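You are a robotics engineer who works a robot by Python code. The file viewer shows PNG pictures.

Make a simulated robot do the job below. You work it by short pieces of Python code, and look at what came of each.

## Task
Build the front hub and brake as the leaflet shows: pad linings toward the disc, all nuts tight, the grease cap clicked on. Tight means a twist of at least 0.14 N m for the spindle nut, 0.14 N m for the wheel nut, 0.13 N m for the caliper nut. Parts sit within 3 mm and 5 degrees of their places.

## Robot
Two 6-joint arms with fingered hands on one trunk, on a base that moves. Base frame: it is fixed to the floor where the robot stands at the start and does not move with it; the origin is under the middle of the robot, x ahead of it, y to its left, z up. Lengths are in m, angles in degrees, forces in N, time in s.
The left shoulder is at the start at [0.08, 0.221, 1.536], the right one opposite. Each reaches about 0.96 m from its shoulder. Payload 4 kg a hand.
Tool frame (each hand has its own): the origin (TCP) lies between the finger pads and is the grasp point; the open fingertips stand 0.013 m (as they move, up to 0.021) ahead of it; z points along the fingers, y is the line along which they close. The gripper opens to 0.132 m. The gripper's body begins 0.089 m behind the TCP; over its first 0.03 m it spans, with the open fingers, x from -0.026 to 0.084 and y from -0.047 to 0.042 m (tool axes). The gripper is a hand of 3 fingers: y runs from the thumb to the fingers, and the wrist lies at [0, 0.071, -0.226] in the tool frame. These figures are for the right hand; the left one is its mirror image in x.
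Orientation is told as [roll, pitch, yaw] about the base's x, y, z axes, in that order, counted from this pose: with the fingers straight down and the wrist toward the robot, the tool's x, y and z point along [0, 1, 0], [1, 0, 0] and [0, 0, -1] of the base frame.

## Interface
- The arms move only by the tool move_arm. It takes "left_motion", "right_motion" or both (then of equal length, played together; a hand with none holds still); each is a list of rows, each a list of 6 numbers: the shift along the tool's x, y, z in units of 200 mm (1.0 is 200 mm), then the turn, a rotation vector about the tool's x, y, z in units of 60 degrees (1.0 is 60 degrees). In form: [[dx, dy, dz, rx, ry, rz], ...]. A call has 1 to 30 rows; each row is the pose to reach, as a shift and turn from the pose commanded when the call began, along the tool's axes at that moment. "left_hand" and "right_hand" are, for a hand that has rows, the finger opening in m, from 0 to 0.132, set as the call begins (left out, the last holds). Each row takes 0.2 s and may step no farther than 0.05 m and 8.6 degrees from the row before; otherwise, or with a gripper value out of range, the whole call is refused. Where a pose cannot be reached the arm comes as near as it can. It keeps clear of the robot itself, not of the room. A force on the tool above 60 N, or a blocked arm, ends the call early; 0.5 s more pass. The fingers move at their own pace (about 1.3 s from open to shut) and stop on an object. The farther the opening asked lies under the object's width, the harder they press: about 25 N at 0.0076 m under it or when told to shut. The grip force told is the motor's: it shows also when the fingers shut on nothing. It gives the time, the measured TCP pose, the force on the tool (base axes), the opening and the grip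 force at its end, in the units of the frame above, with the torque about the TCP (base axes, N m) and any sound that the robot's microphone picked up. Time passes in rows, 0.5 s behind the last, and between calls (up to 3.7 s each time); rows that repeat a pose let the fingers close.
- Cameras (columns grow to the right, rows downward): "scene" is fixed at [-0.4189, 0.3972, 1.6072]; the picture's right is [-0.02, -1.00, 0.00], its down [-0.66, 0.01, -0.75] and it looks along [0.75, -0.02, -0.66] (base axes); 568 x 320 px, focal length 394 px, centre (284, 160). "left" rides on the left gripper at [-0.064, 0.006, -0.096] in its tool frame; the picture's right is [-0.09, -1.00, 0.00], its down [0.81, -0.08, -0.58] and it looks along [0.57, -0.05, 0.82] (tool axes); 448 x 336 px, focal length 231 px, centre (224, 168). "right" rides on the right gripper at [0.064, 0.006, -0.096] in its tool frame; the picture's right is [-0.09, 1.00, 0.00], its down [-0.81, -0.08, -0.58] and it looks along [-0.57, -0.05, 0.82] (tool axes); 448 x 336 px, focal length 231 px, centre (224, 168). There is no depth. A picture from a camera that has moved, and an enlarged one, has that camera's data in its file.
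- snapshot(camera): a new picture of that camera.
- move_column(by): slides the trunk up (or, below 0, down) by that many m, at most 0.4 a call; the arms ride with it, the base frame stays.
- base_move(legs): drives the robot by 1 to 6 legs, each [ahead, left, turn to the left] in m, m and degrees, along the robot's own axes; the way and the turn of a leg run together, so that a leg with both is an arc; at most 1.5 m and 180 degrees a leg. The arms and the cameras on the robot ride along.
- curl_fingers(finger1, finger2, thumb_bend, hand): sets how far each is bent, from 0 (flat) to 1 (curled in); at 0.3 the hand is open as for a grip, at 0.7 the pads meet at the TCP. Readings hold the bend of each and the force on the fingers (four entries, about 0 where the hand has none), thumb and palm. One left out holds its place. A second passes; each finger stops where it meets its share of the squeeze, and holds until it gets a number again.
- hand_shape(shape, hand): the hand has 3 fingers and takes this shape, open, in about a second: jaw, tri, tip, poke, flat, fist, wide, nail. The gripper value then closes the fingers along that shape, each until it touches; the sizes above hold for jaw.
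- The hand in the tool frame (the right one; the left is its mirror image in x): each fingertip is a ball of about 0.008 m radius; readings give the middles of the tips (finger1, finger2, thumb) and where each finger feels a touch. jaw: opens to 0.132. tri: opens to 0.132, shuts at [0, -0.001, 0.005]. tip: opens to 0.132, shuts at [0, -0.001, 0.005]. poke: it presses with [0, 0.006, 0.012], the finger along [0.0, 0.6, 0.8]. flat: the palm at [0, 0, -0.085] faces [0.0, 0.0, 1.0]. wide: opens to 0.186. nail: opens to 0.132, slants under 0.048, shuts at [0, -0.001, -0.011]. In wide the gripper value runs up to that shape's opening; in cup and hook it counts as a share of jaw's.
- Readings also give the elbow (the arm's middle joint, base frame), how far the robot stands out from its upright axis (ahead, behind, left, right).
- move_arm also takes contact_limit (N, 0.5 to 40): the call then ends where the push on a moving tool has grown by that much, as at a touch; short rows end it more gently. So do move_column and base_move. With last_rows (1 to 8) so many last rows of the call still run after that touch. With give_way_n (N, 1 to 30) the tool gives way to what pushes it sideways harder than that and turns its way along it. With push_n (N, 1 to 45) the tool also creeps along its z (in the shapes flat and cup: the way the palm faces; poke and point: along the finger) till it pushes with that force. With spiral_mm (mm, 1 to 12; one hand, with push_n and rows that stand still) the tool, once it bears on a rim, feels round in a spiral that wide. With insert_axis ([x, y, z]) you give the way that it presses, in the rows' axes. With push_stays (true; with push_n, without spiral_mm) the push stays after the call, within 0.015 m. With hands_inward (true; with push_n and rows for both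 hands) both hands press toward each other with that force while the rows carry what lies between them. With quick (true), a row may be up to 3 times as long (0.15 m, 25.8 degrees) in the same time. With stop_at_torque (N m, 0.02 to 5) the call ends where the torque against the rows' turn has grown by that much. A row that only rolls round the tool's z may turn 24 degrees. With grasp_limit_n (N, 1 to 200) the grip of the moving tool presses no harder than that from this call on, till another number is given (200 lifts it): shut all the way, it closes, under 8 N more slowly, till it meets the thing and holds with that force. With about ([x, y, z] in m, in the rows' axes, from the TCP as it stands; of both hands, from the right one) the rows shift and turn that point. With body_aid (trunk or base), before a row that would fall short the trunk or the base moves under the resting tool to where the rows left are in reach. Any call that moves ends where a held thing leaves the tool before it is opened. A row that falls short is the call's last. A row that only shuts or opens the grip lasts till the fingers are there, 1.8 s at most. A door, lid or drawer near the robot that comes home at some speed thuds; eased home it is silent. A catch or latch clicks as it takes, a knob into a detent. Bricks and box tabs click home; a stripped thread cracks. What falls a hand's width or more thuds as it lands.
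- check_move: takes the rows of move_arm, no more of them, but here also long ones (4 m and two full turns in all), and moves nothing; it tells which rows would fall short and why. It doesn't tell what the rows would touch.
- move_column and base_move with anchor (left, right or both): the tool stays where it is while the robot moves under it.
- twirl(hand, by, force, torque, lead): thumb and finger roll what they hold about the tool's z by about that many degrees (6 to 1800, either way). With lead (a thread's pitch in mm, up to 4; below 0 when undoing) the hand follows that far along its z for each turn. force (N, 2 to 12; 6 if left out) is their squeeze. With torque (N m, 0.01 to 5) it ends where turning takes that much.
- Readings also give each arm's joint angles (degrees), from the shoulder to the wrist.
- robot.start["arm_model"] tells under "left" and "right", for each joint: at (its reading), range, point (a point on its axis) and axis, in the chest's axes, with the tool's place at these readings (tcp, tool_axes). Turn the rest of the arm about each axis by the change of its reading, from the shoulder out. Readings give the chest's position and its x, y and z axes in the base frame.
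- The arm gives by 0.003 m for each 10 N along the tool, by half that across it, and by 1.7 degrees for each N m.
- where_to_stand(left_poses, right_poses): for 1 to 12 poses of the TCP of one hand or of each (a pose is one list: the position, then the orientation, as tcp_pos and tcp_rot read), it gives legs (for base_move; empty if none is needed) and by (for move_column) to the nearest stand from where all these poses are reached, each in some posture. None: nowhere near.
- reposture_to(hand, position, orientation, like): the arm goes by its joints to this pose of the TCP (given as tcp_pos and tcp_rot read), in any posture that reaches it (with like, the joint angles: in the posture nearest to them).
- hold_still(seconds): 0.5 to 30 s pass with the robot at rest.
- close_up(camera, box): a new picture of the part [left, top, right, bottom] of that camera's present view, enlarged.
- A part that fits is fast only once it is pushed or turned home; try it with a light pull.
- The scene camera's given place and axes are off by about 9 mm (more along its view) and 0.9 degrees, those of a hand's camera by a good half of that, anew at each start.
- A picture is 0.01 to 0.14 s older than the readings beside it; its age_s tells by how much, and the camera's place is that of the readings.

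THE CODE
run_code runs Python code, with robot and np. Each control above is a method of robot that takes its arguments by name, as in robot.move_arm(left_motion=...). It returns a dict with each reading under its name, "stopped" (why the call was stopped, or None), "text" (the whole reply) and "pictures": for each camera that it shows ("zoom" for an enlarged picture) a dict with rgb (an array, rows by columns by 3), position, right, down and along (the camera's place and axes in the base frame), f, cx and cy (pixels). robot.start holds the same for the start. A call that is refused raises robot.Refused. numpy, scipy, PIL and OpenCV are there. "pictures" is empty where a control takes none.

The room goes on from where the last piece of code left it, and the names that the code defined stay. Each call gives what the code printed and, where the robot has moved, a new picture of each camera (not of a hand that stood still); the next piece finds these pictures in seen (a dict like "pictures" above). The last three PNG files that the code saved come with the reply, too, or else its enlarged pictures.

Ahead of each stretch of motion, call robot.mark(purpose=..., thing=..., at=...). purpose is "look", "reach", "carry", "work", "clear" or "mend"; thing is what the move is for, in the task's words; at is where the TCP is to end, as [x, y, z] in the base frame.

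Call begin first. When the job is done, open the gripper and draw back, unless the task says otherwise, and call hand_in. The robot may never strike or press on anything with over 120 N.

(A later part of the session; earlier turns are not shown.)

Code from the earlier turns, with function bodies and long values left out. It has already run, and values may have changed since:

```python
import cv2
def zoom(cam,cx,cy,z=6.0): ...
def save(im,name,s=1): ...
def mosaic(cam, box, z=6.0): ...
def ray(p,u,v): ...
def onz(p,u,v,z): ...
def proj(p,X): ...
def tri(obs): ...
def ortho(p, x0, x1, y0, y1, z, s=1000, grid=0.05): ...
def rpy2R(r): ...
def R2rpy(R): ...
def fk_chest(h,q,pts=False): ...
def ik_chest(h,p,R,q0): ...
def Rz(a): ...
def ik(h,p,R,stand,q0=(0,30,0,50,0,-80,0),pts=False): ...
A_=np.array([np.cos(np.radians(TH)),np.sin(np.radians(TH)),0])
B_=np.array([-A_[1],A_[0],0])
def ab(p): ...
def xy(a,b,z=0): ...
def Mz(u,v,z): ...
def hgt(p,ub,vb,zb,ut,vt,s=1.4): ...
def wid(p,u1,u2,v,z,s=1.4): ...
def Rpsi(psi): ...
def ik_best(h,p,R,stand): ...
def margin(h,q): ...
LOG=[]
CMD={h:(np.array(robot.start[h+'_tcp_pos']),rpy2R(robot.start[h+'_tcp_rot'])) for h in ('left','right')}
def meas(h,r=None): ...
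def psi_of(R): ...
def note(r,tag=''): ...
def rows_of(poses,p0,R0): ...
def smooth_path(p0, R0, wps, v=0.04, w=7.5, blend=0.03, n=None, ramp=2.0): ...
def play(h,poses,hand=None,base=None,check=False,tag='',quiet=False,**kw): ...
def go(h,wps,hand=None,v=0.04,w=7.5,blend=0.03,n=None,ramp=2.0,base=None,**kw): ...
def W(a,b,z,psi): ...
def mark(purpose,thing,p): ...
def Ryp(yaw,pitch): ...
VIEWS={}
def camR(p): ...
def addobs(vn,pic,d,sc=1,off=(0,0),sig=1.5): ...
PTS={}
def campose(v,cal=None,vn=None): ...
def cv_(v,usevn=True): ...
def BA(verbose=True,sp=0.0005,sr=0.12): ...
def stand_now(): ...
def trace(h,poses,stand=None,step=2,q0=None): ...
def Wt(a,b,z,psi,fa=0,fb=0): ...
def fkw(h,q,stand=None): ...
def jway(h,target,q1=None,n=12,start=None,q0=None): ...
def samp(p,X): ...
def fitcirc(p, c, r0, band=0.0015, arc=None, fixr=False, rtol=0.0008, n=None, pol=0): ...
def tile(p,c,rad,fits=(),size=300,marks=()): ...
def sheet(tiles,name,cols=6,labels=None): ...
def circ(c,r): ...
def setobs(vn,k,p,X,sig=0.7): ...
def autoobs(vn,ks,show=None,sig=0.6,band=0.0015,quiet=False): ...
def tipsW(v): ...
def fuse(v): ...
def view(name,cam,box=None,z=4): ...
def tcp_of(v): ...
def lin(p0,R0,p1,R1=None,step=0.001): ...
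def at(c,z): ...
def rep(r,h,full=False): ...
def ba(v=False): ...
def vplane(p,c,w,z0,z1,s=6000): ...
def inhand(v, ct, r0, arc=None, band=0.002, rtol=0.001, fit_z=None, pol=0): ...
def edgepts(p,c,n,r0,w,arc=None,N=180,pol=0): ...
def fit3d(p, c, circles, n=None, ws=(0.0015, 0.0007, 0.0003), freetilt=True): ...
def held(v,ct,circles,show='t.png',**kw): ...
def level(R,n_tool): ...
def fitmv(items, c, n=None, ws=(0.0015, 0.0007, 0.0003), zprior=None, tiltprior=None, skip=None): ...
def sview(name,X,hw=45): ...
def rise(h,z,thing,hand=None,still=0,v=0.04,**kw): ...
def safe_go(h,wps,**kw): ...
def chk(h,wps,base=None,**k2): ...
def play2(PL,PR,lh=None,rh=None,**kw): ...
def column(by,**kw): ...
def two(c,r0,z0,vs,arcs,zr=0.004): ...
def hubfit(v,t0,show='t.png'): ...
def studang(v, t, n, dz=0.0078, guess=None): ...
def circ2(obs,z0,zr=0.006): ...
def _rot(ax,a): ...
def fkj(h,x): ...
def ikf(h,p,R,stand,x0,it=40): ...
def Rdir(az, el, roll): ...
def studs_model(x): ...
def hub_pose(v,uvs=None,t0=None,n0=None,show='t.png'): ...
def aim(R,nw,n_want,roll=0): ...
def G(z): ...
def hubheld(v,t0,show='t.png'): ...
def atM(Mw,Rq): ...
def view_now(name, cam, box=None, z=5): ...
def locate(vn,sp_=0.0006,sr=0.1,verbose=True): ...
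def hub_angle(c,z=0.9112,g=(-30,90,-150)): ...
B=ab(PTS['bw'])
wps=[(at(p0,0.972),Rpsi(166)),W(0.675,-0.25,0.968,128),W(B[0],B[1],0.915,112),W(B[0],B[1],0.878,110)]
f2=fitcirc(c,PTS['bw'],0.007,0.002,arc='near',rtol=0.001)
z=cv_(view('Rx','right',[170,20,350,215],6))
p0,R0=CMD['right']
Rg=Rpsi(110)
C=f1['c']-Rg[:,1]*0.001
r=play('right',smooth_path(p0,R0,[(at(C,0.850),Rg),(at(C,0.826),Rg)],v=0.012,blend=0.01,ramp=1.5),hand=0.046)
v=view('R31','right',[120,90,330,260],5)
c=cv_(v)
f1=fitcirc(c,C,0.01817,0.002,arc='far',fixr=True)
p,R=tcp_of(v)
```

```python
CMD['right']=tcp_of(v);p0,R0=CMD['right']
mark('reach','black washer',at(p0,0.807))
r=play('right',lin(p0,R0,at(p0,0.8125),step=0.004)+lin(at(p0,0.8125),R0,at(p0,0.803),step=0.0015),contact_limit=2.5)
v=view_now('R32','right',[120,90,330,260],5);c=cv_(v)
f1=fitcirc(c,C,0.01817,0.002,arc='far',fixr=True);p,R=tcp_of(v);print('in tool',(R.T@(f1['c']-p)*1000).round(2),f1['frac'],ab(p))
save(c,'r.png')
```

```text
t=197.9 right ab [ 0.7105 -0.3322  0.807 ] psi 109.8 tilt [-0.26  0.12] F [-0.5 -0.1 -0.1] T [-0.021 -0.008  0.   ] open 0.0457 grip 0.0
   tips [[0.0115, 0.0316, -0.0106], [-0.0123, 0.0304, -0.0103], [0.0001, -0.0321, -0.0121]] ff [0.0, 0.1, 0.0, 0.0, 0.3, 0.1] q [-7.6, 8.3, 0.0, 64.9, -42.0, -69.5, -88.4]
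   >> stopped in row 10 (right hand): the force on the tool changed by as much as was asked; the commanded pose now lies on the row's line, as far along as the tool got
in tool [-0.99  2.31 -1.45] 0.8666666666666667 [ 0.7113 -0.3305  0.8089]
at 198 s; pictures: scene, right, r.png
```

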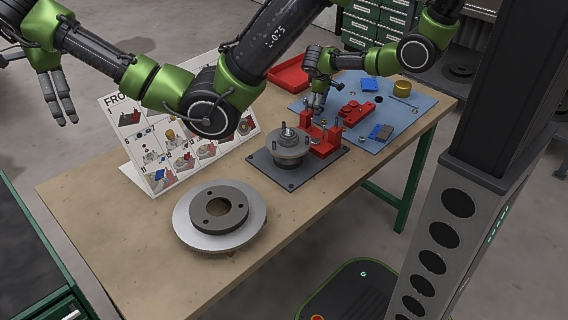

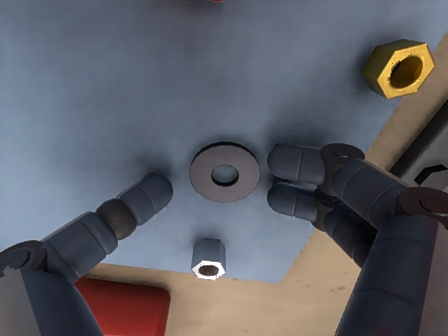

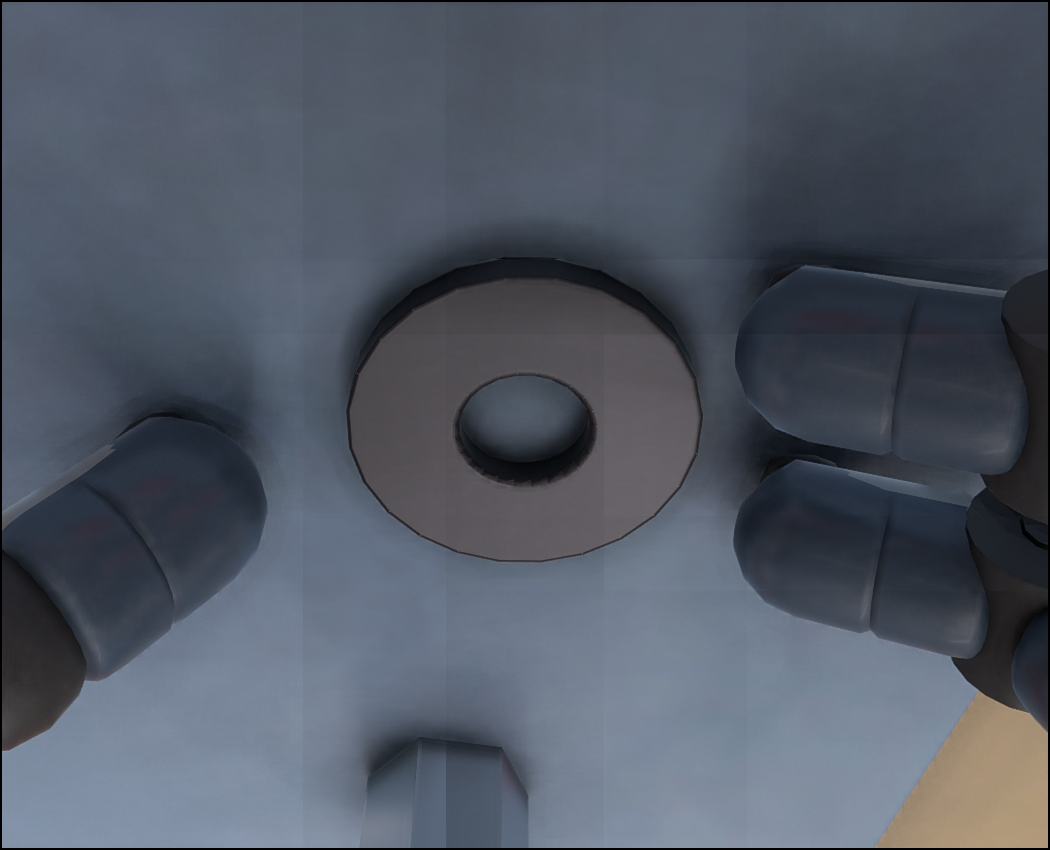

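```python
p0,R0=CMD['right']
r=play('right',[(p0,R0)]*2,push_n=3)
p0,R0=CMD['right']
r=play('right',[(p0,R0)]*3,hand=0.0,push_n=3,grasp_limit_n=5)
v=view_now('R33','right',[120,90,330,260],5);c=cv_(v)
p,R=tcp_of(v)
t,n,f=held(v,R.T@(C-p),[(0.01817,0,'far'),(0.00725,0,'near')],ws=(0.002,0.001,0.0004))
```

```text
t=198.7 right ab [ 0.7093 -0.3328  0.8063] psi 109.7 tilt [-0.09 -0.03] F [ 0.  -1.1  4.3] T [-0.111 -0.074 -0.02 ] open 0.0458 grip 0.1
   tips [[0.0115, 0.0316, -0.0106], [-0.0123, 0.0304, -0.0103], [0.0001, -0.0321, -0.0121]] ff [0.0, 0.1, 0.0, 0.0, 4.5, 0.1] q [-7.6, 8.5, 0.0, 64.5, -42.2, -69.3, -88.1]
   >> right_touch: [-, -, [-0.0021, -0.0319, -0.0012]]
t=200.4 right ab [ 0.7093 -0.3321  0.8066] psi 109.8 tilt [-0.22  0.03] F [0.8 0.9 2.7] T [-0.049 -0.023  0.03 ] open 0.0254 grip 5.0
   tips [[0.012, 0.0196, -0.0105], [-0.0128, 0.0201, -0.0106], [0.0, -0.0213, -0.013]] ff [1.8, 1.8, 0.0, 0.0, 4.9, 0.0] q [-7.6, 8.3, 0.0, 64.7, -42.1, -69.3, -88.3]
   >> right_touch: [[0.0072, 0.016, -0.0047], [-0.0077, 0.0153, -0.0038], [-0.0003, -0.0188, -0.0042]]
in hand mm [ 2.97  1.12 -3.85] tilt deg [11.17  7.46] inliers 0.5
at 200 s; pictures: scene, right, t.png
```

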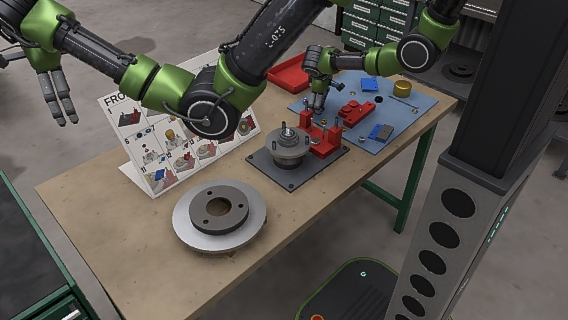

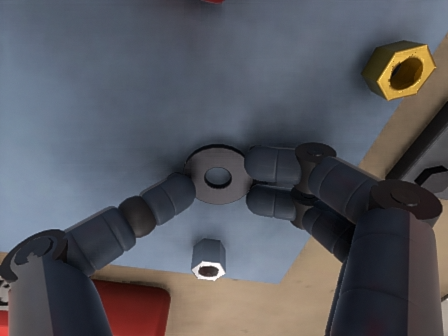

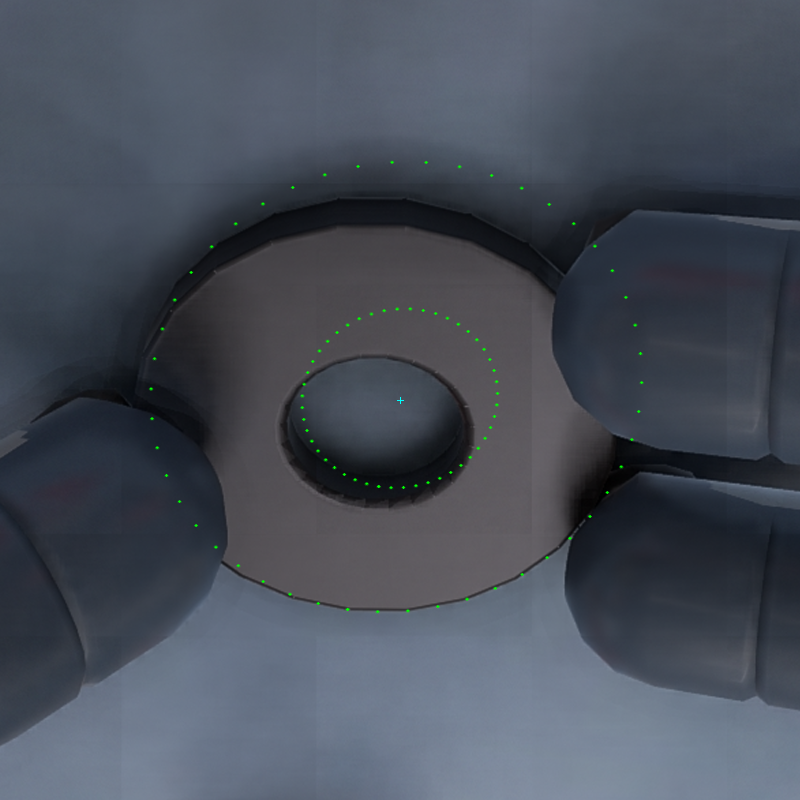

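```python
p0,R0=CMD['right']
mark('carry','black washer',at(PTS['sp'],0.915))
r=play('right',lin(p0,R0,at(p0,0.8465),step=0.008))
v=view('R34','right',[150,120,290,230],6);c=cv_(v)
t,n,f=held(v,[-0.001,-0.001,-0.0035],[(0.01817,0,'far'),(0.00725,0,'near')],ws=(0.001,0.0006,0.0003))
```

```text
t=201.9 right ab [ 0.7087 -0.3316  0.845 ] psi 109.8 tilt [-0.13  0.06] F [ 0.1 -0.4 -0.4] T [-0.027 -0.043  0.   ] open 0.0242 grip 5.1
   tips [[0.012, 0.0192, -0.0111], [-0.0119, 0.0194, -0.0112], [0.0, -0.0213, -0.013]] ff [1.5, 1.9, 0.0, 0.0, 3.6, 0.0] q [-7.6, 5.8, 0.0, 74.8, -40.4, -75.0, -93.5]
   >> right_touch: [[0.007, 0.0145, -0.0044], [-0.0071, 0.0141, -0.0032], [0.0002, -0.0205, -0.0035]]
in hand mm [-0.81 -2.04 -2.47] tilt deg [ 0.24 -2.84] inliers 0.67
at 202 s; pictures: scene, right, t.png
```

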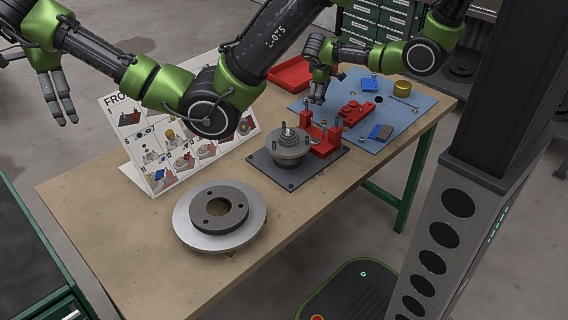

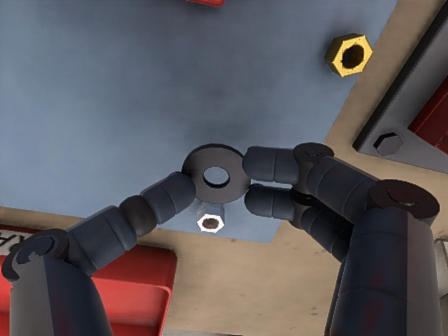

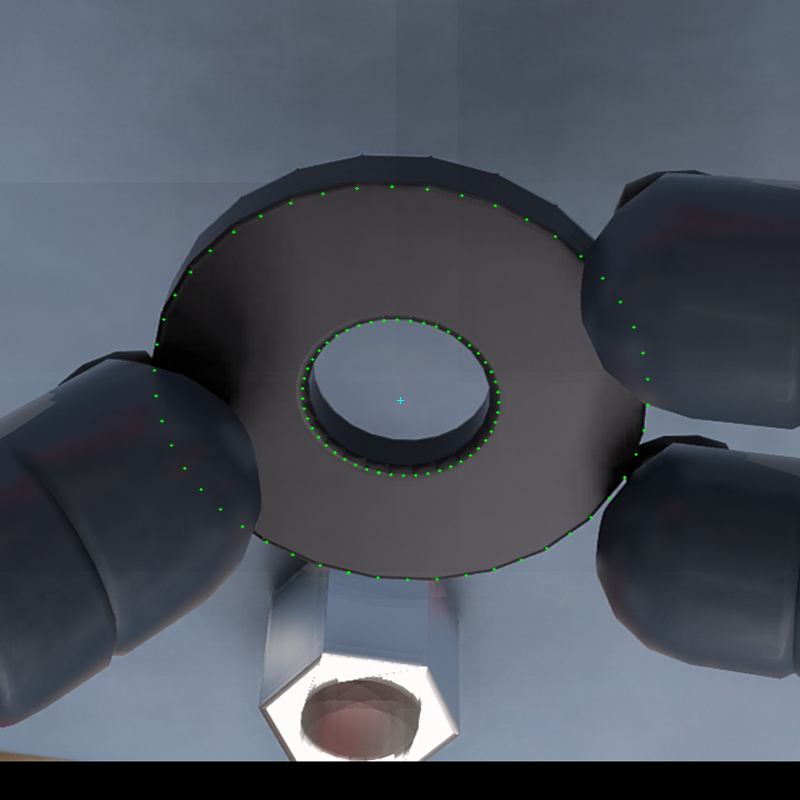

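```python
CMD['right']=tcp_of(v);p0,R0=CMD['right'];S=ab(PTS['sp'])
tW=t.copy();Rp=Rpsi(160);ph=at(PTS['sp']-Rp@tW,0.940)
wps=[(at(p0,0.93),Rpsi(113)),W(0.675,-0.25,0.962,125),(at(ph,0.962),Rp),(ph,Rp)]
r=safe_go('right',wps,v=0.03,blend=0.025)
v=view('R35','right');c=cv_(v)
t,n,f=held(v,tW,[(0.01817,0,'far'),(0.00725,0,'near')],ws=(0.001,0.0006,0.0003))
g=fit3d(c,at(PTS['sp'],0.903),[(0.02904,0,'near'),(0.06836,-0.020,None)],ws=(0.003,0.001,0.0004))
print('hub',ab(g['c']),ab(g['n']),g['inl'],'washer',ab(f['c']),ab(f['n']))
save(tile(c,f['c'],0.035,f['fits']+g['fits']+[circ(at(g['c'],0.933),0.005)],900),'t.png')
```

```text
t=203.2 right ab [ 0.7097 -0.332   0.9021] psi 112.2 tilt [-0.15 -0.17] F [ 0.5 -0.3  0.3] T [-0.007 -0.007  0.01 ] open 0.0114 grip 0.1
   tips [[0.0123, 0.015, -0.0111], [-0.0118, 0.0124, -0.0111], [0.0004, -0.0148, -0.0119]] ff [0.0, 0.1, 0.0, 0.0, 0.1, 0.0] q [-7.7, 3.6, 0.0, 86.9, -39.2, -81.1, -101.4]
   >> stopped in row 5 (right hand): the held thing left the tool; the commanded pose is now the measured one
in hand mm [-0.37 -2.16 -3.99] tilt deg [-4.18  1.55] inliers 0.6
hub [ 0.596  -0.0597  0.903 ] [0. 0. 1.] 1.0 washer [ 0.711  -0.3339  0.9062] [0.0593 0.0557 0.9967]
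at 203 s; pictures: scene, right, t.png
```

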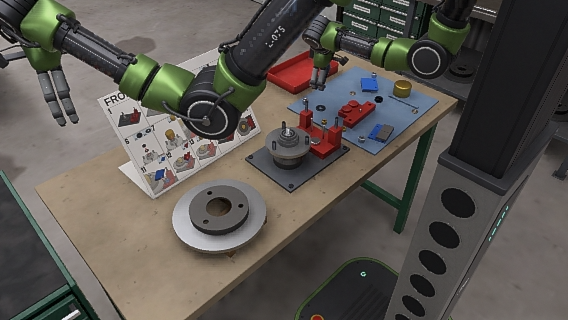

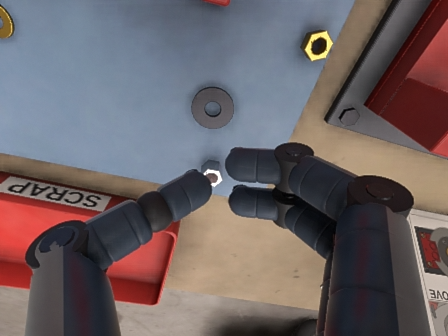

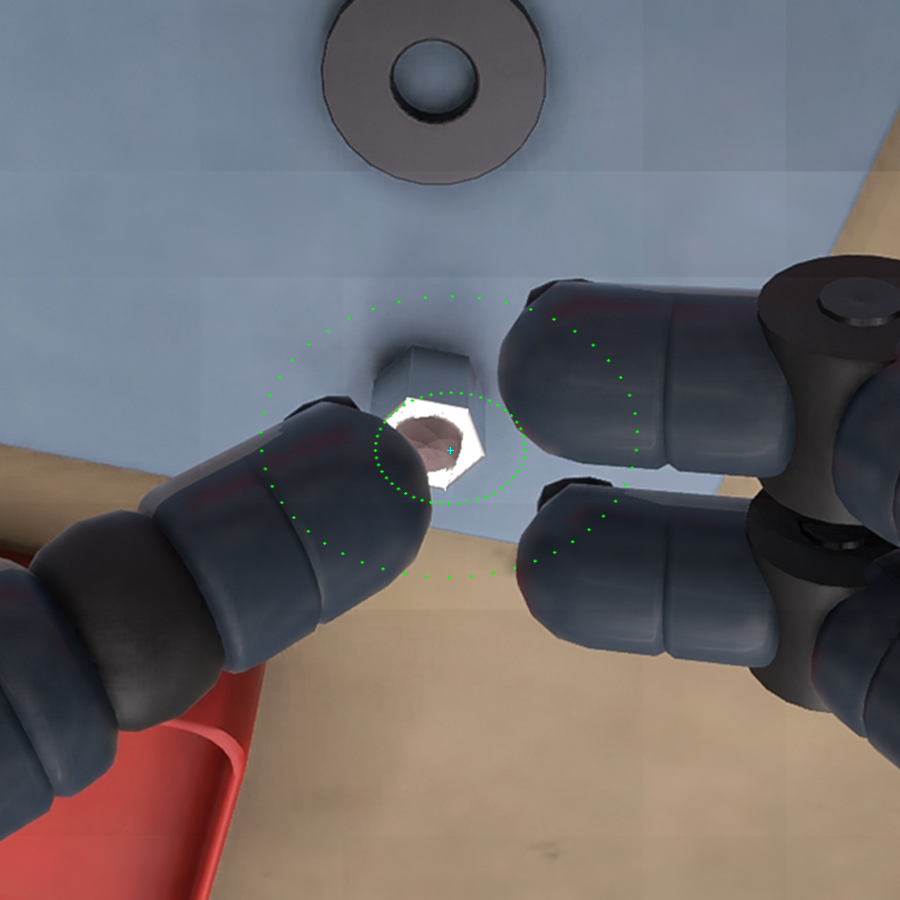

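```python
v=view_now('R36','right',[130,80,300,230],6);c=cv_(v);p,R=tcp_of(v)
T=[]
for nm in ('R33','R34','R36'):
    vv=VIEWS[nm];cc=cv_(vv);pp,RR=tcp_of(vv);tp=np.array(vv['tips'])
    for k in (2,0,1):
        X=pp+RR@(tp[k]+[0.004,-0.003*np.sign(tp[k][1]),0.007])
        im=tile(cc,X,0.008,[],400);T.append((np.clip(im/255.,0,1)**0.6*255).astype(np.uint8))
sheet(T,'t.png',3)
for nm,t0 in (('R33',[-0.001,-0.001,-0.004]),('R34',[-0.001,-0.002,-0.003])):
    vv=VIEWS[nm];pp,RR=tcp_of(vv);cc=cv_(vv)
    f=fit3d(cc,pp+RR@t0,[(0.01817,0,(20,50)),(0.0179,0,(200,70)),(0.00735,0,(200,100))],-RR[:,2],ws=(0.001,0.0006,0.0003))
    print(nm,(RR.T@(f['c']-pp)*1000).round(2),(RR.T@f['n']*57.3).round(1),f['inl'],ab(f['c']))
s=sview('Sx',p,18);save(s,'s.png',3)
```

```text
R33 [-0.34 -1.06 -3.46] [  0.6  -0.9 -57.3] 0.7292490118577075 [ 0.7117 -0.3314  0.812 ]
R34 [ 0.45 -2.03 -3.83] [ -0.   -3.5 -57.2] 0.6327543424317618 [ 0.7092 -0.3338  0.8492]
at 203 s; pictures: t.png, s.png
```

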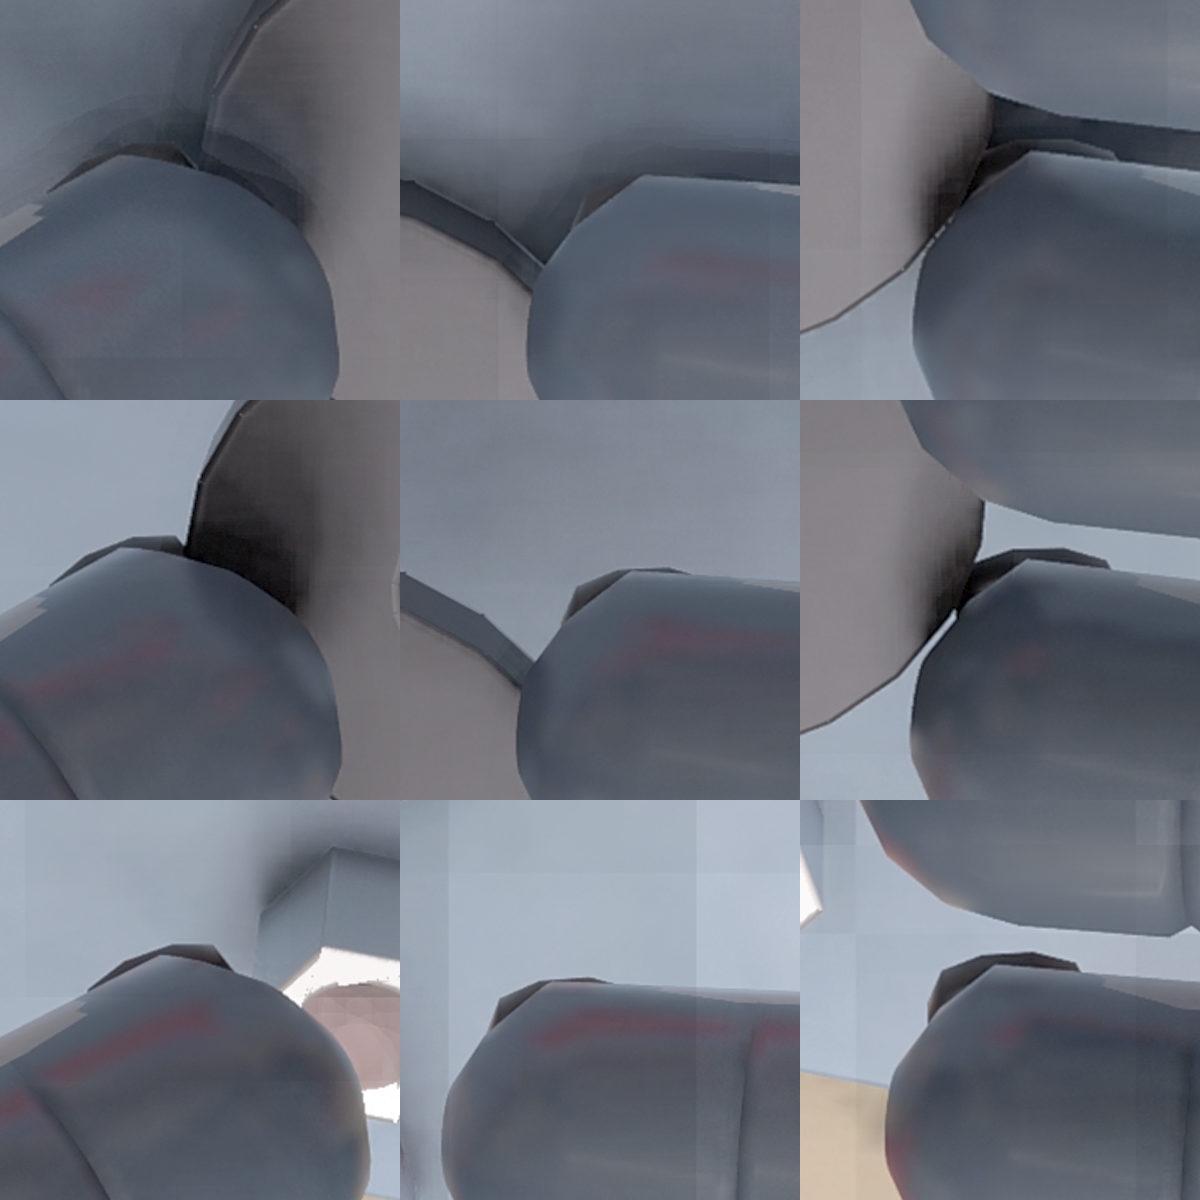

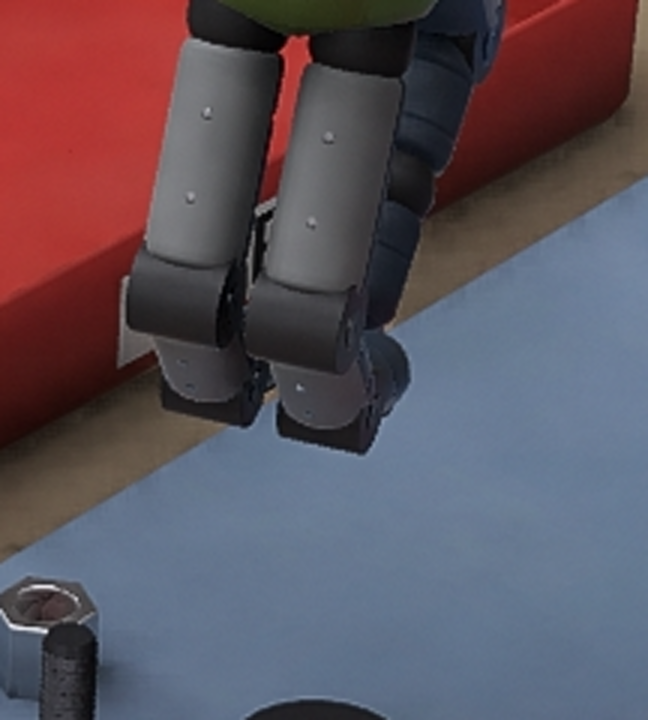

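```python
def toolplane(vv,x0,y0,y1,z0,z1,s=25000):
    cc=cv_(vv);pp,RR=tcp_of(vv)
    Y,Z=np.meshgrid(np.arange(y0,y1,1/s),np.arange(z0,z1,1/s))
    X=pp+np.stack([np.full_like(Y,x0),Y,Z],-1)@RR.T
    im=(np.clip(samp(cc,X)[0]/255.,0,1)**0.6*255).astype(np.uint8)
    for z in np.arange(np.ceil(z0*1000),z1*1000,2):
        r_=int((z/1000-z0)*s);cv2.line(im,(0,r_),(im.shape[1],r_),(255,255,0) if z==0 else (120,200,120),1);cv2.putText(im,'%d'%z,(2,r_-2),0,0.4,(255,255,0),1)
    for y in np.arange(np.ceil(y0*200)*5,y1*1000,5):
        c_=int((y/1000-y0)*s);cv2.line(im,(c_,0),(c_,12),(255,255,0),1);cv2.putText(im,'%d'%y,(c_+2,22),0,0.4,(255,255,0),1)
    return im
rows=[]
for nm in ('R31','R32','R33','R34','R36'):
    a=toolplane(VIEWS[nm],0.005,-0.042,-0.006,-0.010,0.003,18000);b=toolplane(VIEWS[nm],-0.007,0.003,0.039,-0.010,0.003,18000)
    rows.append(np.hstack([a,b]))
save(np.vstack(rows),'t.png')
```

```text
at 203 s; pictures: t.png
```

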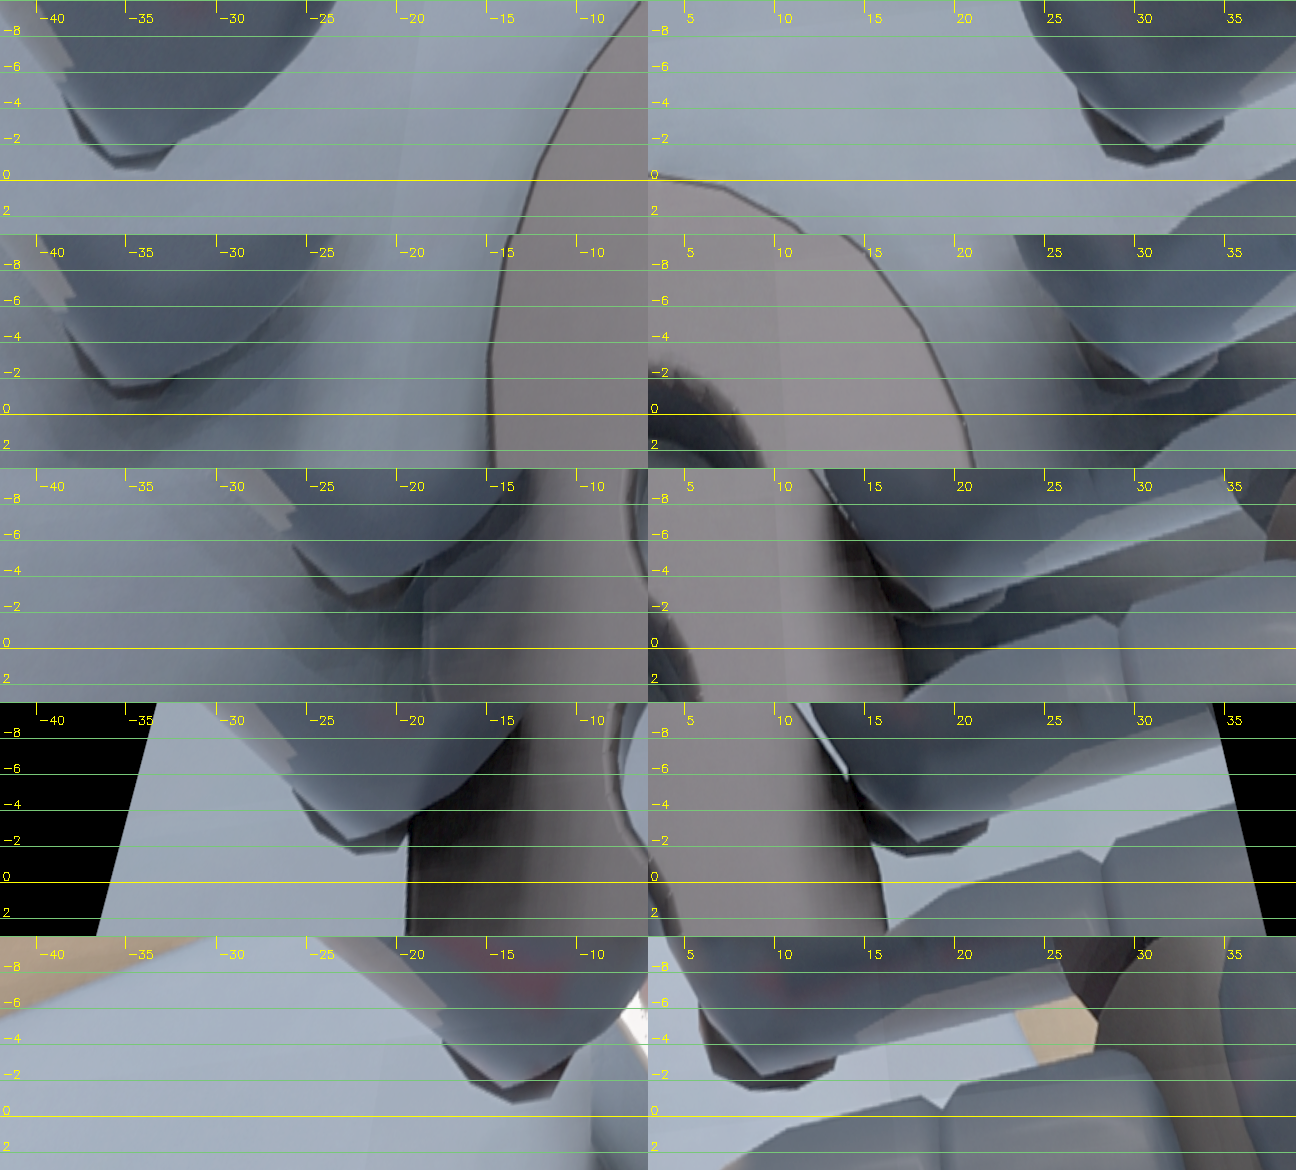

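```python
T=[]
for nm,t0 in (('R31',[0,0.0022,0.0136]),('R32',[-0.001,0.0023,-0.003]),('R33',[-0.0005,-0.001,-0.0035]),('R34',[0,-0.002,-0.0035])):
    vv=VIEWS[nm];pp,RR=tcp_of(vv);cc=cv_(vv)
    f=fit3d(cc,pp+RR@t0,[(0.0179,0,(20,45)),(0.0179,0,(200,45)),(0.00735,0,(20,100)),(0.01817,-0.0029,(200,40))],-RR[:,2],ws=(0.0012,0.0006,0.0003,0.0002))
    print(nm,(RR.T@(f['c']-pp)*1000).round(2),(RR.T@f['n']*57.3).round(1),round(f['inl'],2),ab(f['c']))
    im=tile(cc,f['c'],0.017,f['fits'],600);T.append((np.clip(im/255.,0,1)**0.6*255).astype(np.uint8))
sheet(T,'t.png',2)
v=view_now('R37','right');c=cv_(v)
f1=fitcirc(c,PTS['bw'],0.01817,0.008,arc='far',fixr=True);print(ab(f1['c']),f1['frac'])
for e in LOG[-8:]: print(e[1]['time'],e[1]['right_tcp_pos'],e[1]['right_force'],e[1]['right_bend'],e[1]['right_opening'])
```

```text
R31 [ 0.73  2.19 12.24] [  0.3  -0.1 -57.3] 0.85 [ 0.7084 -0.3295  0.8118]
R32 [-2.26  2.51 -1.08] [ -1.5   0.4 -57.3] 0.81 [ 0.7126 -0.3274  0.81  ]
R33 [ 0.91 -1.02 -5.06] [  0.4  -1.3 -57.3] 0.84 [ 0.7105 -0.3318  0.8136]
R34 [ 0.07 -1.97 -3.08] [  2.   -4.4 -57.1] 0.84 [ 0.7095 -0.3336  0.8484]
[ 0.7034 -0.3298  0.8104] 0.12222222222222222
192.7 [0.7395, 0.2497, 0.8777] [0.1, -0.1, -0.2] [0.56, 0.56, 0.56] 0.0455
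193.6 [0.7394, 0.2499, 0.8776] [0.1, 0.0, 0.7] [0.31, 0.31, 0.3] 0.1303
195.5 [0.743, 0.2481, 0.8238] [0.7, 0.0, -0.6] [0.59, 0.59, 0.48] 0.0459
197.9 [0.7441, 0.2481, 0.807] [-0.3, -0.4, -0.1] [0.6, 0.6, 0.48] 0.0457
198.7 [0.7436, 0.2468, 0.8063] [0.8, -0.8, 4.3] [0.6, 0.6, 0.48] 0.0458
200.4 [0.7431, 0.2473, 0.8066] [0.0, 1.2, 2.7] [0.68, 0.68, 0.48] 0.0254
201.9 [0.7424, 0.2473, 0.845] [0.3, -0.2, -0.4] [0.69, 0.69, 0.48] 0.0242
203.2 [0.7433, 0.2477, 0.9021] [0.6, 0.1, 0.3] [0.72, 0.72, 0.53] 0.0114
at 203 s; pictures: t.png
```

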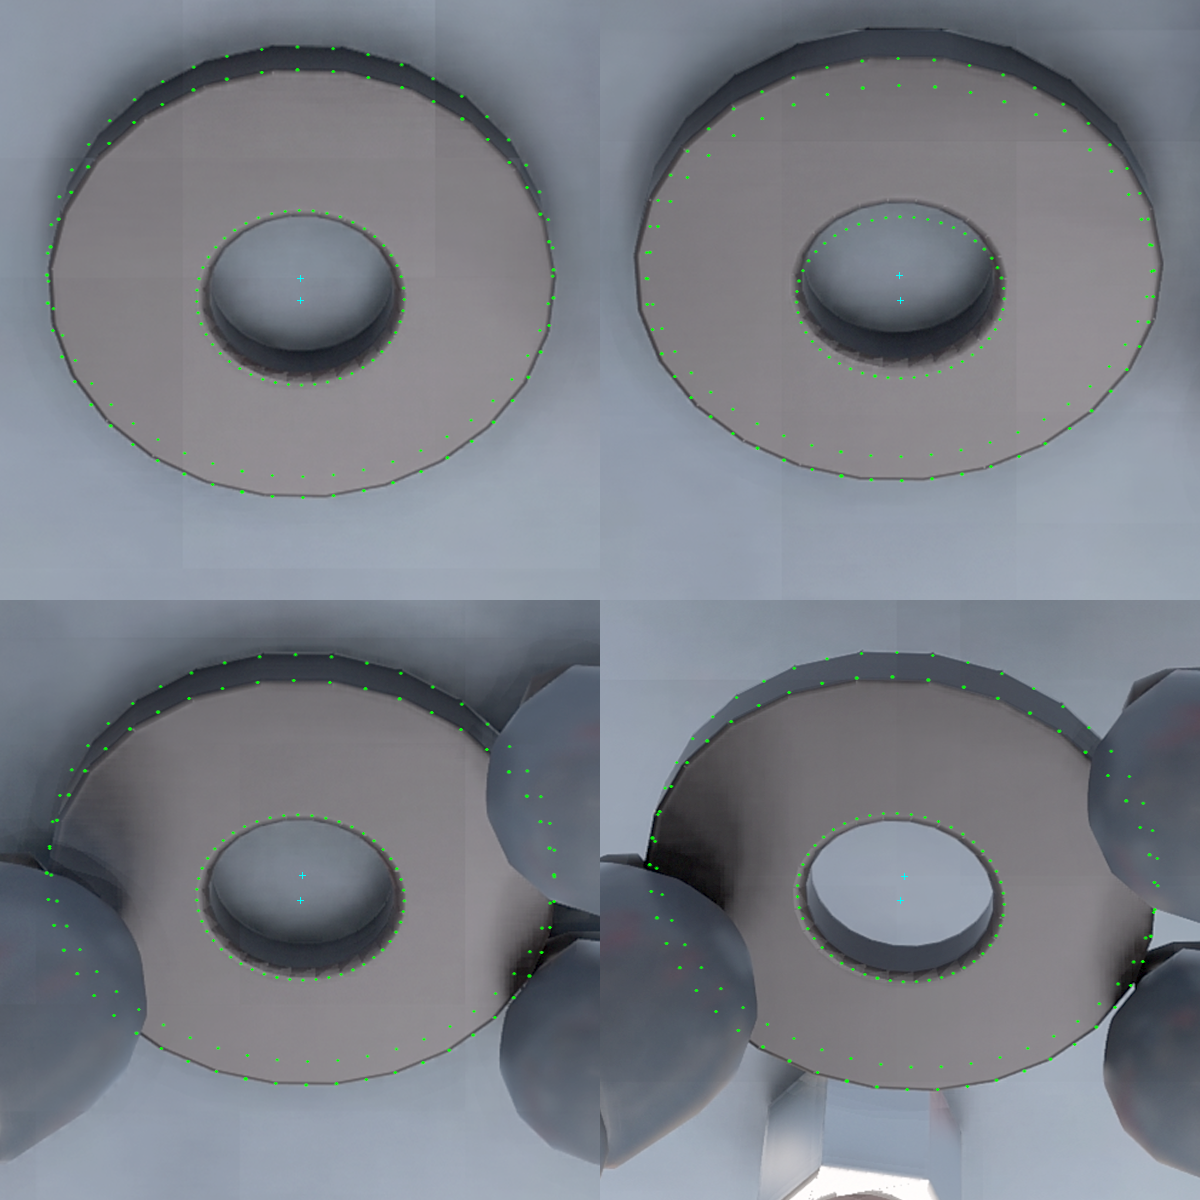

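```python
X=onz(c,212.5*4,107.5*4,0.8104);print(ab(X))
f1=fitcirc(c,X,0.01817,0.002,arc='far',fixr=True);print(ab(f1['c']),f1['frac'],f1['rms'])
def hexfit(p,c0,af,ang0=None,band=0.002,show=False):
    # top face of a hex nut: centre, angle of a flat's normal (table axes), across flats
    c0=np.array(c0,float);px=np.linalg.norm(c0-p['position'])/p['f'];best=(-1,)
    ss=np.linspace(-0.2,0.2,9)
    def score(x):
        th=np.radians(x[2]+60*np.arange(6));N=np.cos(th)[:,None]*A_+np.sin(th)[:,None]*B_;Tt=np.cross([0,0,1.],N)
        P=(c0+xy(x[0],x[1]))+N[:,None]*(x[3]/2)+Tt[:,None]*(ss[None,:,None]*x[3])
        a=samp(p,P+N[:,None]*px*1.0)[0];b=samp(p,P-N[:,None]*px*1.0)[0]
        g=np.linalg.norm(np.sqrt(a+4)-np.sqrt(b+4),axis=2);return np.sqrt(g+0.02).mean()
    from scipy.optimize import minimize
    cand=[]
    for a_ in (np.arange(0,60,4) if ang0 is None else [ang0-4,ang0,ang0+4]):
        for dx in np.arange(-band,band+1e-9,0.0005):
            for dy in np.arange(-band,band+1e-9,0.0005):
                x=[dx,dy,a_,af];cand.append((score(x),x))
    cand.sort(key=lambda q:-q[0]);sc=np.array([0.001,0.001,5,0.001]);res=[]
    for s0,x in cand[:4]:
        y0=np.array(x)/sc
        o=minimize(lambda y:-score(y*sc),y0,method='Nelder-Mead',options=dict(xatol=0.01,fatol=1e-4,initial_simplex=np.vstack([y0,y0+0.3*np.eye(4)])));res.append((o.fun,o.x*sc))
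    res.sort(key=lambda q:q[0]);x=res[0][1];C=c0+xy(x[0],x[1])
    V=[C+x[3]/2/np.cos(np.pi/6)*xy(np.cos(np.radians(x[2]+30+60*k)),np.sin(np.radians(x[2]+30+60*k))) for k in range(6)]
    return dict(c=C,ang=x[2]%60,af=x[3],V=V,score=-res[0][0])
hx=hexfit(c,PTS['wn1'],0.0185);print(ab(hx['c']),hx['ang'],hx['af'],hx['score'])
hg=hexfit(c,PTS['gn1'],0.0175);print(ab(hg['c']),hg['ang'],hg['af'],hg['score'])
sheet([tile(c,f1['c'],0.02,[f1],400),tile(c,hx['c'],0.015,[],400,hx['V']),tile(c,hg['c'],0.015,[],400,hg['V'])],'t.png')
print(ab(tcp_of(v)[0]),ab(meas('right')[0]))
```

```text
[ 0.7027 -0.3772  0.8104]
[ 0.7022 -0.3752  0.8104] 0.7333333333333333 0.9781073682954423
[ 0.7728 -0.3234  0.8239] 2.7620906650482233 0.018045343433886127 1.6107276678085327
[ 0.6434 -0.2807  0.8194] 28.673101961876846 0.016128451649676752 2.3312456607818604
[ 0.7096 -0.3323  0.9024] [ 0.7097 -0.332   0.9021]
at 203 s; pictures: t.png
```

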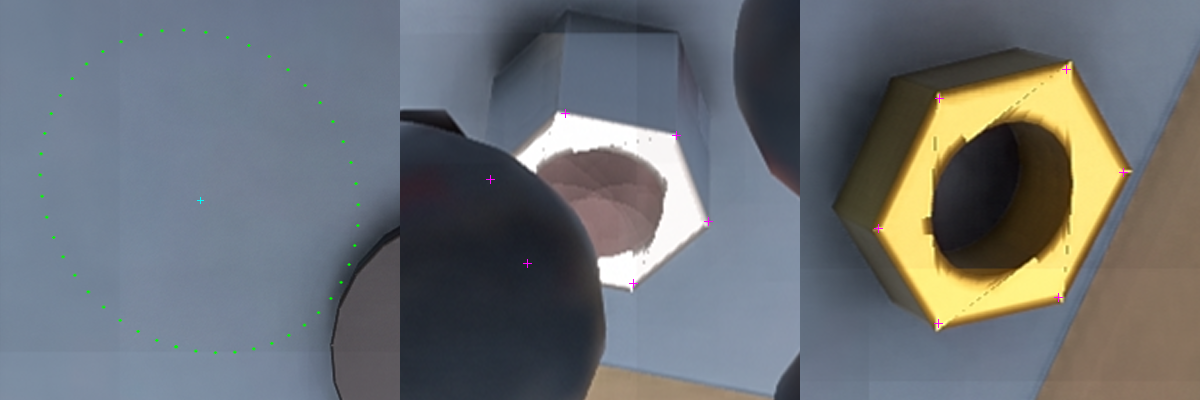

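```python
def bp(c,u,v,z): return onz(c,(u-224)/231*c['f']+c['cx'],(v-168)/231*c['f']+c['cy'],z)
print(c['f'],c['cx'],c['cy'],c['rgb'].shape)
X=bp(c,212.5,107.5,0.8104);print(ab(X))
f1=fitcirc(c,X,0.01817,0.003,arc='far',fixr=True);print(ab(f1['c']),f1['frac'],f1['rms'])
save(tile(c,f1['c'],0.02,[f1],500),'t.png')
```

```text
1157.0 1120.0 840.0 (1680, 2240, 3)
[ 0.7101 -0.34    0.8104]
[ 0.7119 -0.3393  0.8104] 0.9666666666666667 0.35824113477406627
at 203 s; pictures: t.png
```

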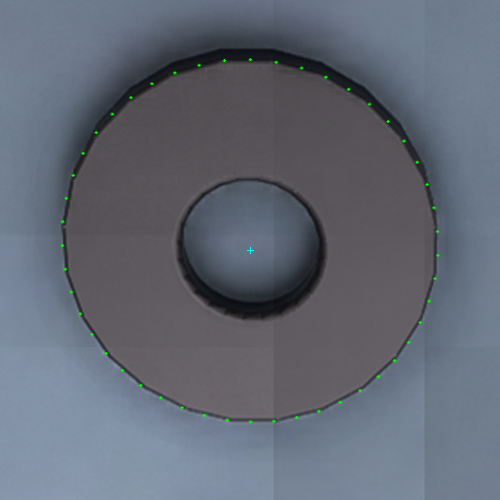

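```python
CMD['right']=tcp_of(v);p0,R0=CMD['right'];CW=f1['c'];WN=hx['c']
Rg=Rpsi(110);C=CW+Rg[:,1]*0.0005
mark('mend','black washer',at(C,0.807))
r=play('right',smooth_path(p0,R0,[(at(C,0.850),Rg),(at(C,0.8125),Rg)],v=0.02,blend=0.01,ramp=2),hand=0.040)
v=view('R38','right',[120,90,330,290],5);c=cv_(v)
f1=fitcirc(c,CW,0.01817,0.002,arc='far',fixr=True);p,R=tcp_of(v);print('in tool',(R.T@(f1['c']-p)*1000).round(2),f1['frac'],ab(p))
```

```text
t=205.3 right ab [ 0.7118 -0.3384  0.8107] psi 109.9 tilt [-0.09 -0.03] F [ 0.6 -0.1 -0.1] T [ 0.007 -0.007  0.01 ] open 0.0398 grip 0.1
   tips [[0.0122, 0.028, -0.0109], [-0.0118, 0.0283, -0.0106], [0.0004, -0.0289, -0.0121]] ff [0.0, 0.0, 0.0, 0.0, 0.1, 0.1] q [-6.7, 7.9, 0.0, 66.1, -42.0, -69.2, -89.4]
in tool [ 0.13 -0.32  0.62] 0.9944444444444445 [ 0.7118 -0.3383  0.811 ]
at 205 s; pictures: scene, right, 2133_zoom.png, 2134_zoom.png, 2135_zoom.png
```

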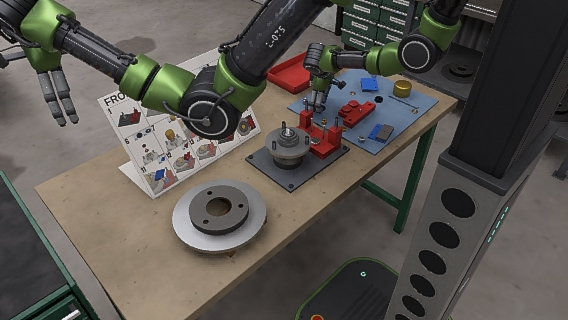

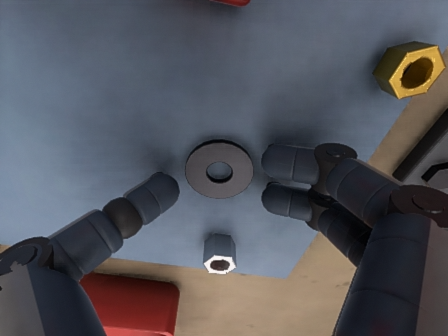

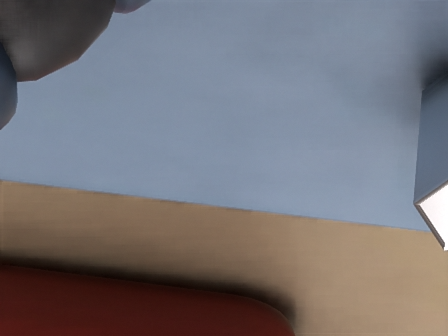

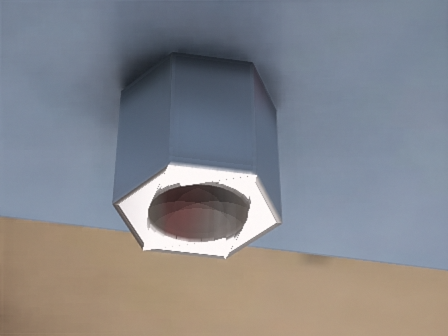

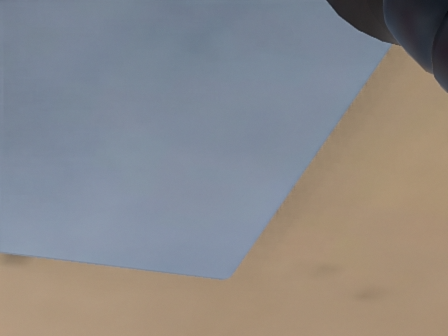

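```python
CMD['right']=tcp_of(v);p0,R0=CMD['right']
r=play('right',[(p0,R0)]*4,push_n=4)
p0,R0=CMD['right']
r=play('right',[(p0,R0)]*3,hand=0.0,push_n=4,grasp_limit_n=5)
v=view_now('R39','right',[150,120,290,230],6);c=cv_(v)
def nails(nm):
    a=toolplane(VIEWS[nm],0.005,-0.034,-0.002,-0.010,0.003,18000);b=toolplane(VIEWS[nm],-0.007,0.0,0.032,-0.010,0.003,18000);return np.hstack([a,b])
save(np.vstack([nails('R33'),nails('R39')]),'t.png')
```

```text
t=206.4 right ab [ 0.7114 -0.3395  0.8055] psi 109.9 tilt [-0.06 -0.13] F [-1.2 -0.5  2.3] T [-0.098 -0.031 -0.03 ] open 0.04 grip 0.1
   tips [[0.0122, 0.028, -0.0109], [-0.0118, 0.0283, -0.0106], [0.0004, -0.0289, -0.0121]] ff [0.0, 0.0, 0.0, 0.0, 2.9, 0.0] q [-6.7, 8.3, 0.0, 64.6, -42.3, -68.5, -88.6]
   >> right_touch: [-, -, [0.0005, -0.0289, -0.0017]]
t=208.0 right ab [ 0.7121 -0.3374  0.8081] psi 110.1 tilt [ 0.16 -0.15] F [0.6 0.4 3.9] T [-0.076 -0.066  0.01 ] open 0.025 grip 4.7
   tips [[0.0123, 0.0211, -0.0109], [-0.0121, 0.0203, -0.0113], [0.0002, -0.02, -0.0135]] ff [2.4, 1.8, 0.0, 0.0, 5.8, 0.1] q [-6.7, 8.4, 0.0, 64.6, -42.4, -68.4, -88.6]
   >> right_touch: [[0.0073, 0.0168, -0.0033], [-0.0072, 0.0152, -0.0027], [0.0, -0.0186, -0.0049]]
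at 208 s; pictures: scene, right, t.png
```

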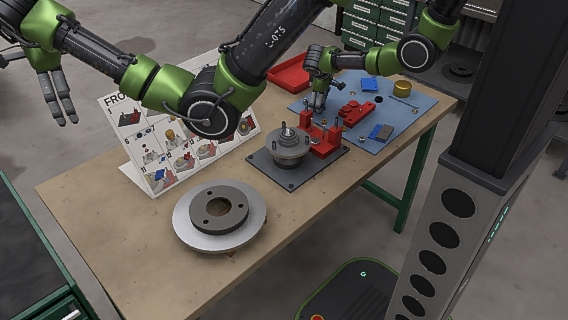

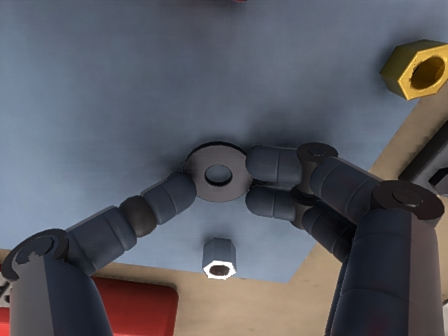

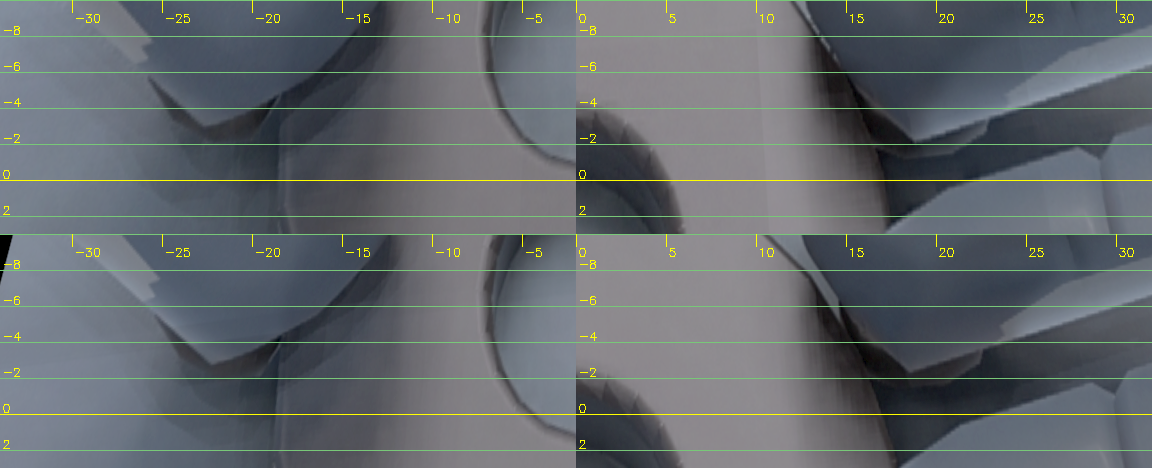

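```python
v8=VIEWS['R38'];c8=cv_(v8);h8=hexfit(c8,WN,0.0185);p8,R8=tcp_of(v8);print(ab(h8['c']),h8['ang'],h8['af'])
p0=at(p8,0.8056);R0=R8;CMD['right']=(p0,R0)
tW=np.array([0,-0.0008,0]);pt=at(h8['c']-R0@tW,0.827)
mark('mend','black washer',pt)
d=at(pt-p0,0)
PP=[(p0+[0,0,0.004],R0),(p0+d*0.04+[0,0,0.012],R0),(p0+d*0.18+[0,0,0.020],R0),(p0+d*0.45+[0,0,0.0245],R0),(p0+d*0.75+[0,0,0.0245],R0),(p0+d*0.94+[0,0,0.023],R0),(pt,R0)]
r=play('right',PP,grasp_limit_n=2)
v=view_now('R40','right',[140,110,300,240],6);c=cv_(v)
t,n,f=held(v,[0,-0.001,-0.0035],[(0.0179,0,(20,45)),(0.0179,0,(200,45)),(0.00735,0,(20,100))],ws=(0.001,0.0006,0.0003),show='r.png')
save(np.vstack([nails('R39'),nails('R40'),nails('R34')]),'t.png')
```

```text
[ 0.7726 -0.3232  0.8239] 2.545855938316097 0.01819397773995036
t=209.9 right ab [ 0.7729 -0.3225  0.8247] psi 109.9 tilt [-0.09 -0.03] F [ 0.7 -0.9  0. ] T [-0.007  0.007  0.02 ] open 0.0237 grip 2.0
   tips [[0.0124, 0.0199, -0.0111], [-0.0121, 0.019, -0.0111], [0.0002, -0.021, -0.0119]] ff [0.8, 0.6, 0.0, 0.0, 1.3, 0.1] q [-7.8, 18.5, 0.0, 53.9, -42.3, -68.8, -87.5]
   >> right_touch: [[0.0067, 0.0157, -0.0028], [-0.0061, 0.0137, -0.0029], [0.0002, -0.0189, -0.0013]]
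in hand mm [-4.05 -1.41  3.92] tilt deg [10.56  0.98] inliers 0.47
at 210 s; pictures: scene, right, r.png, t.png
```

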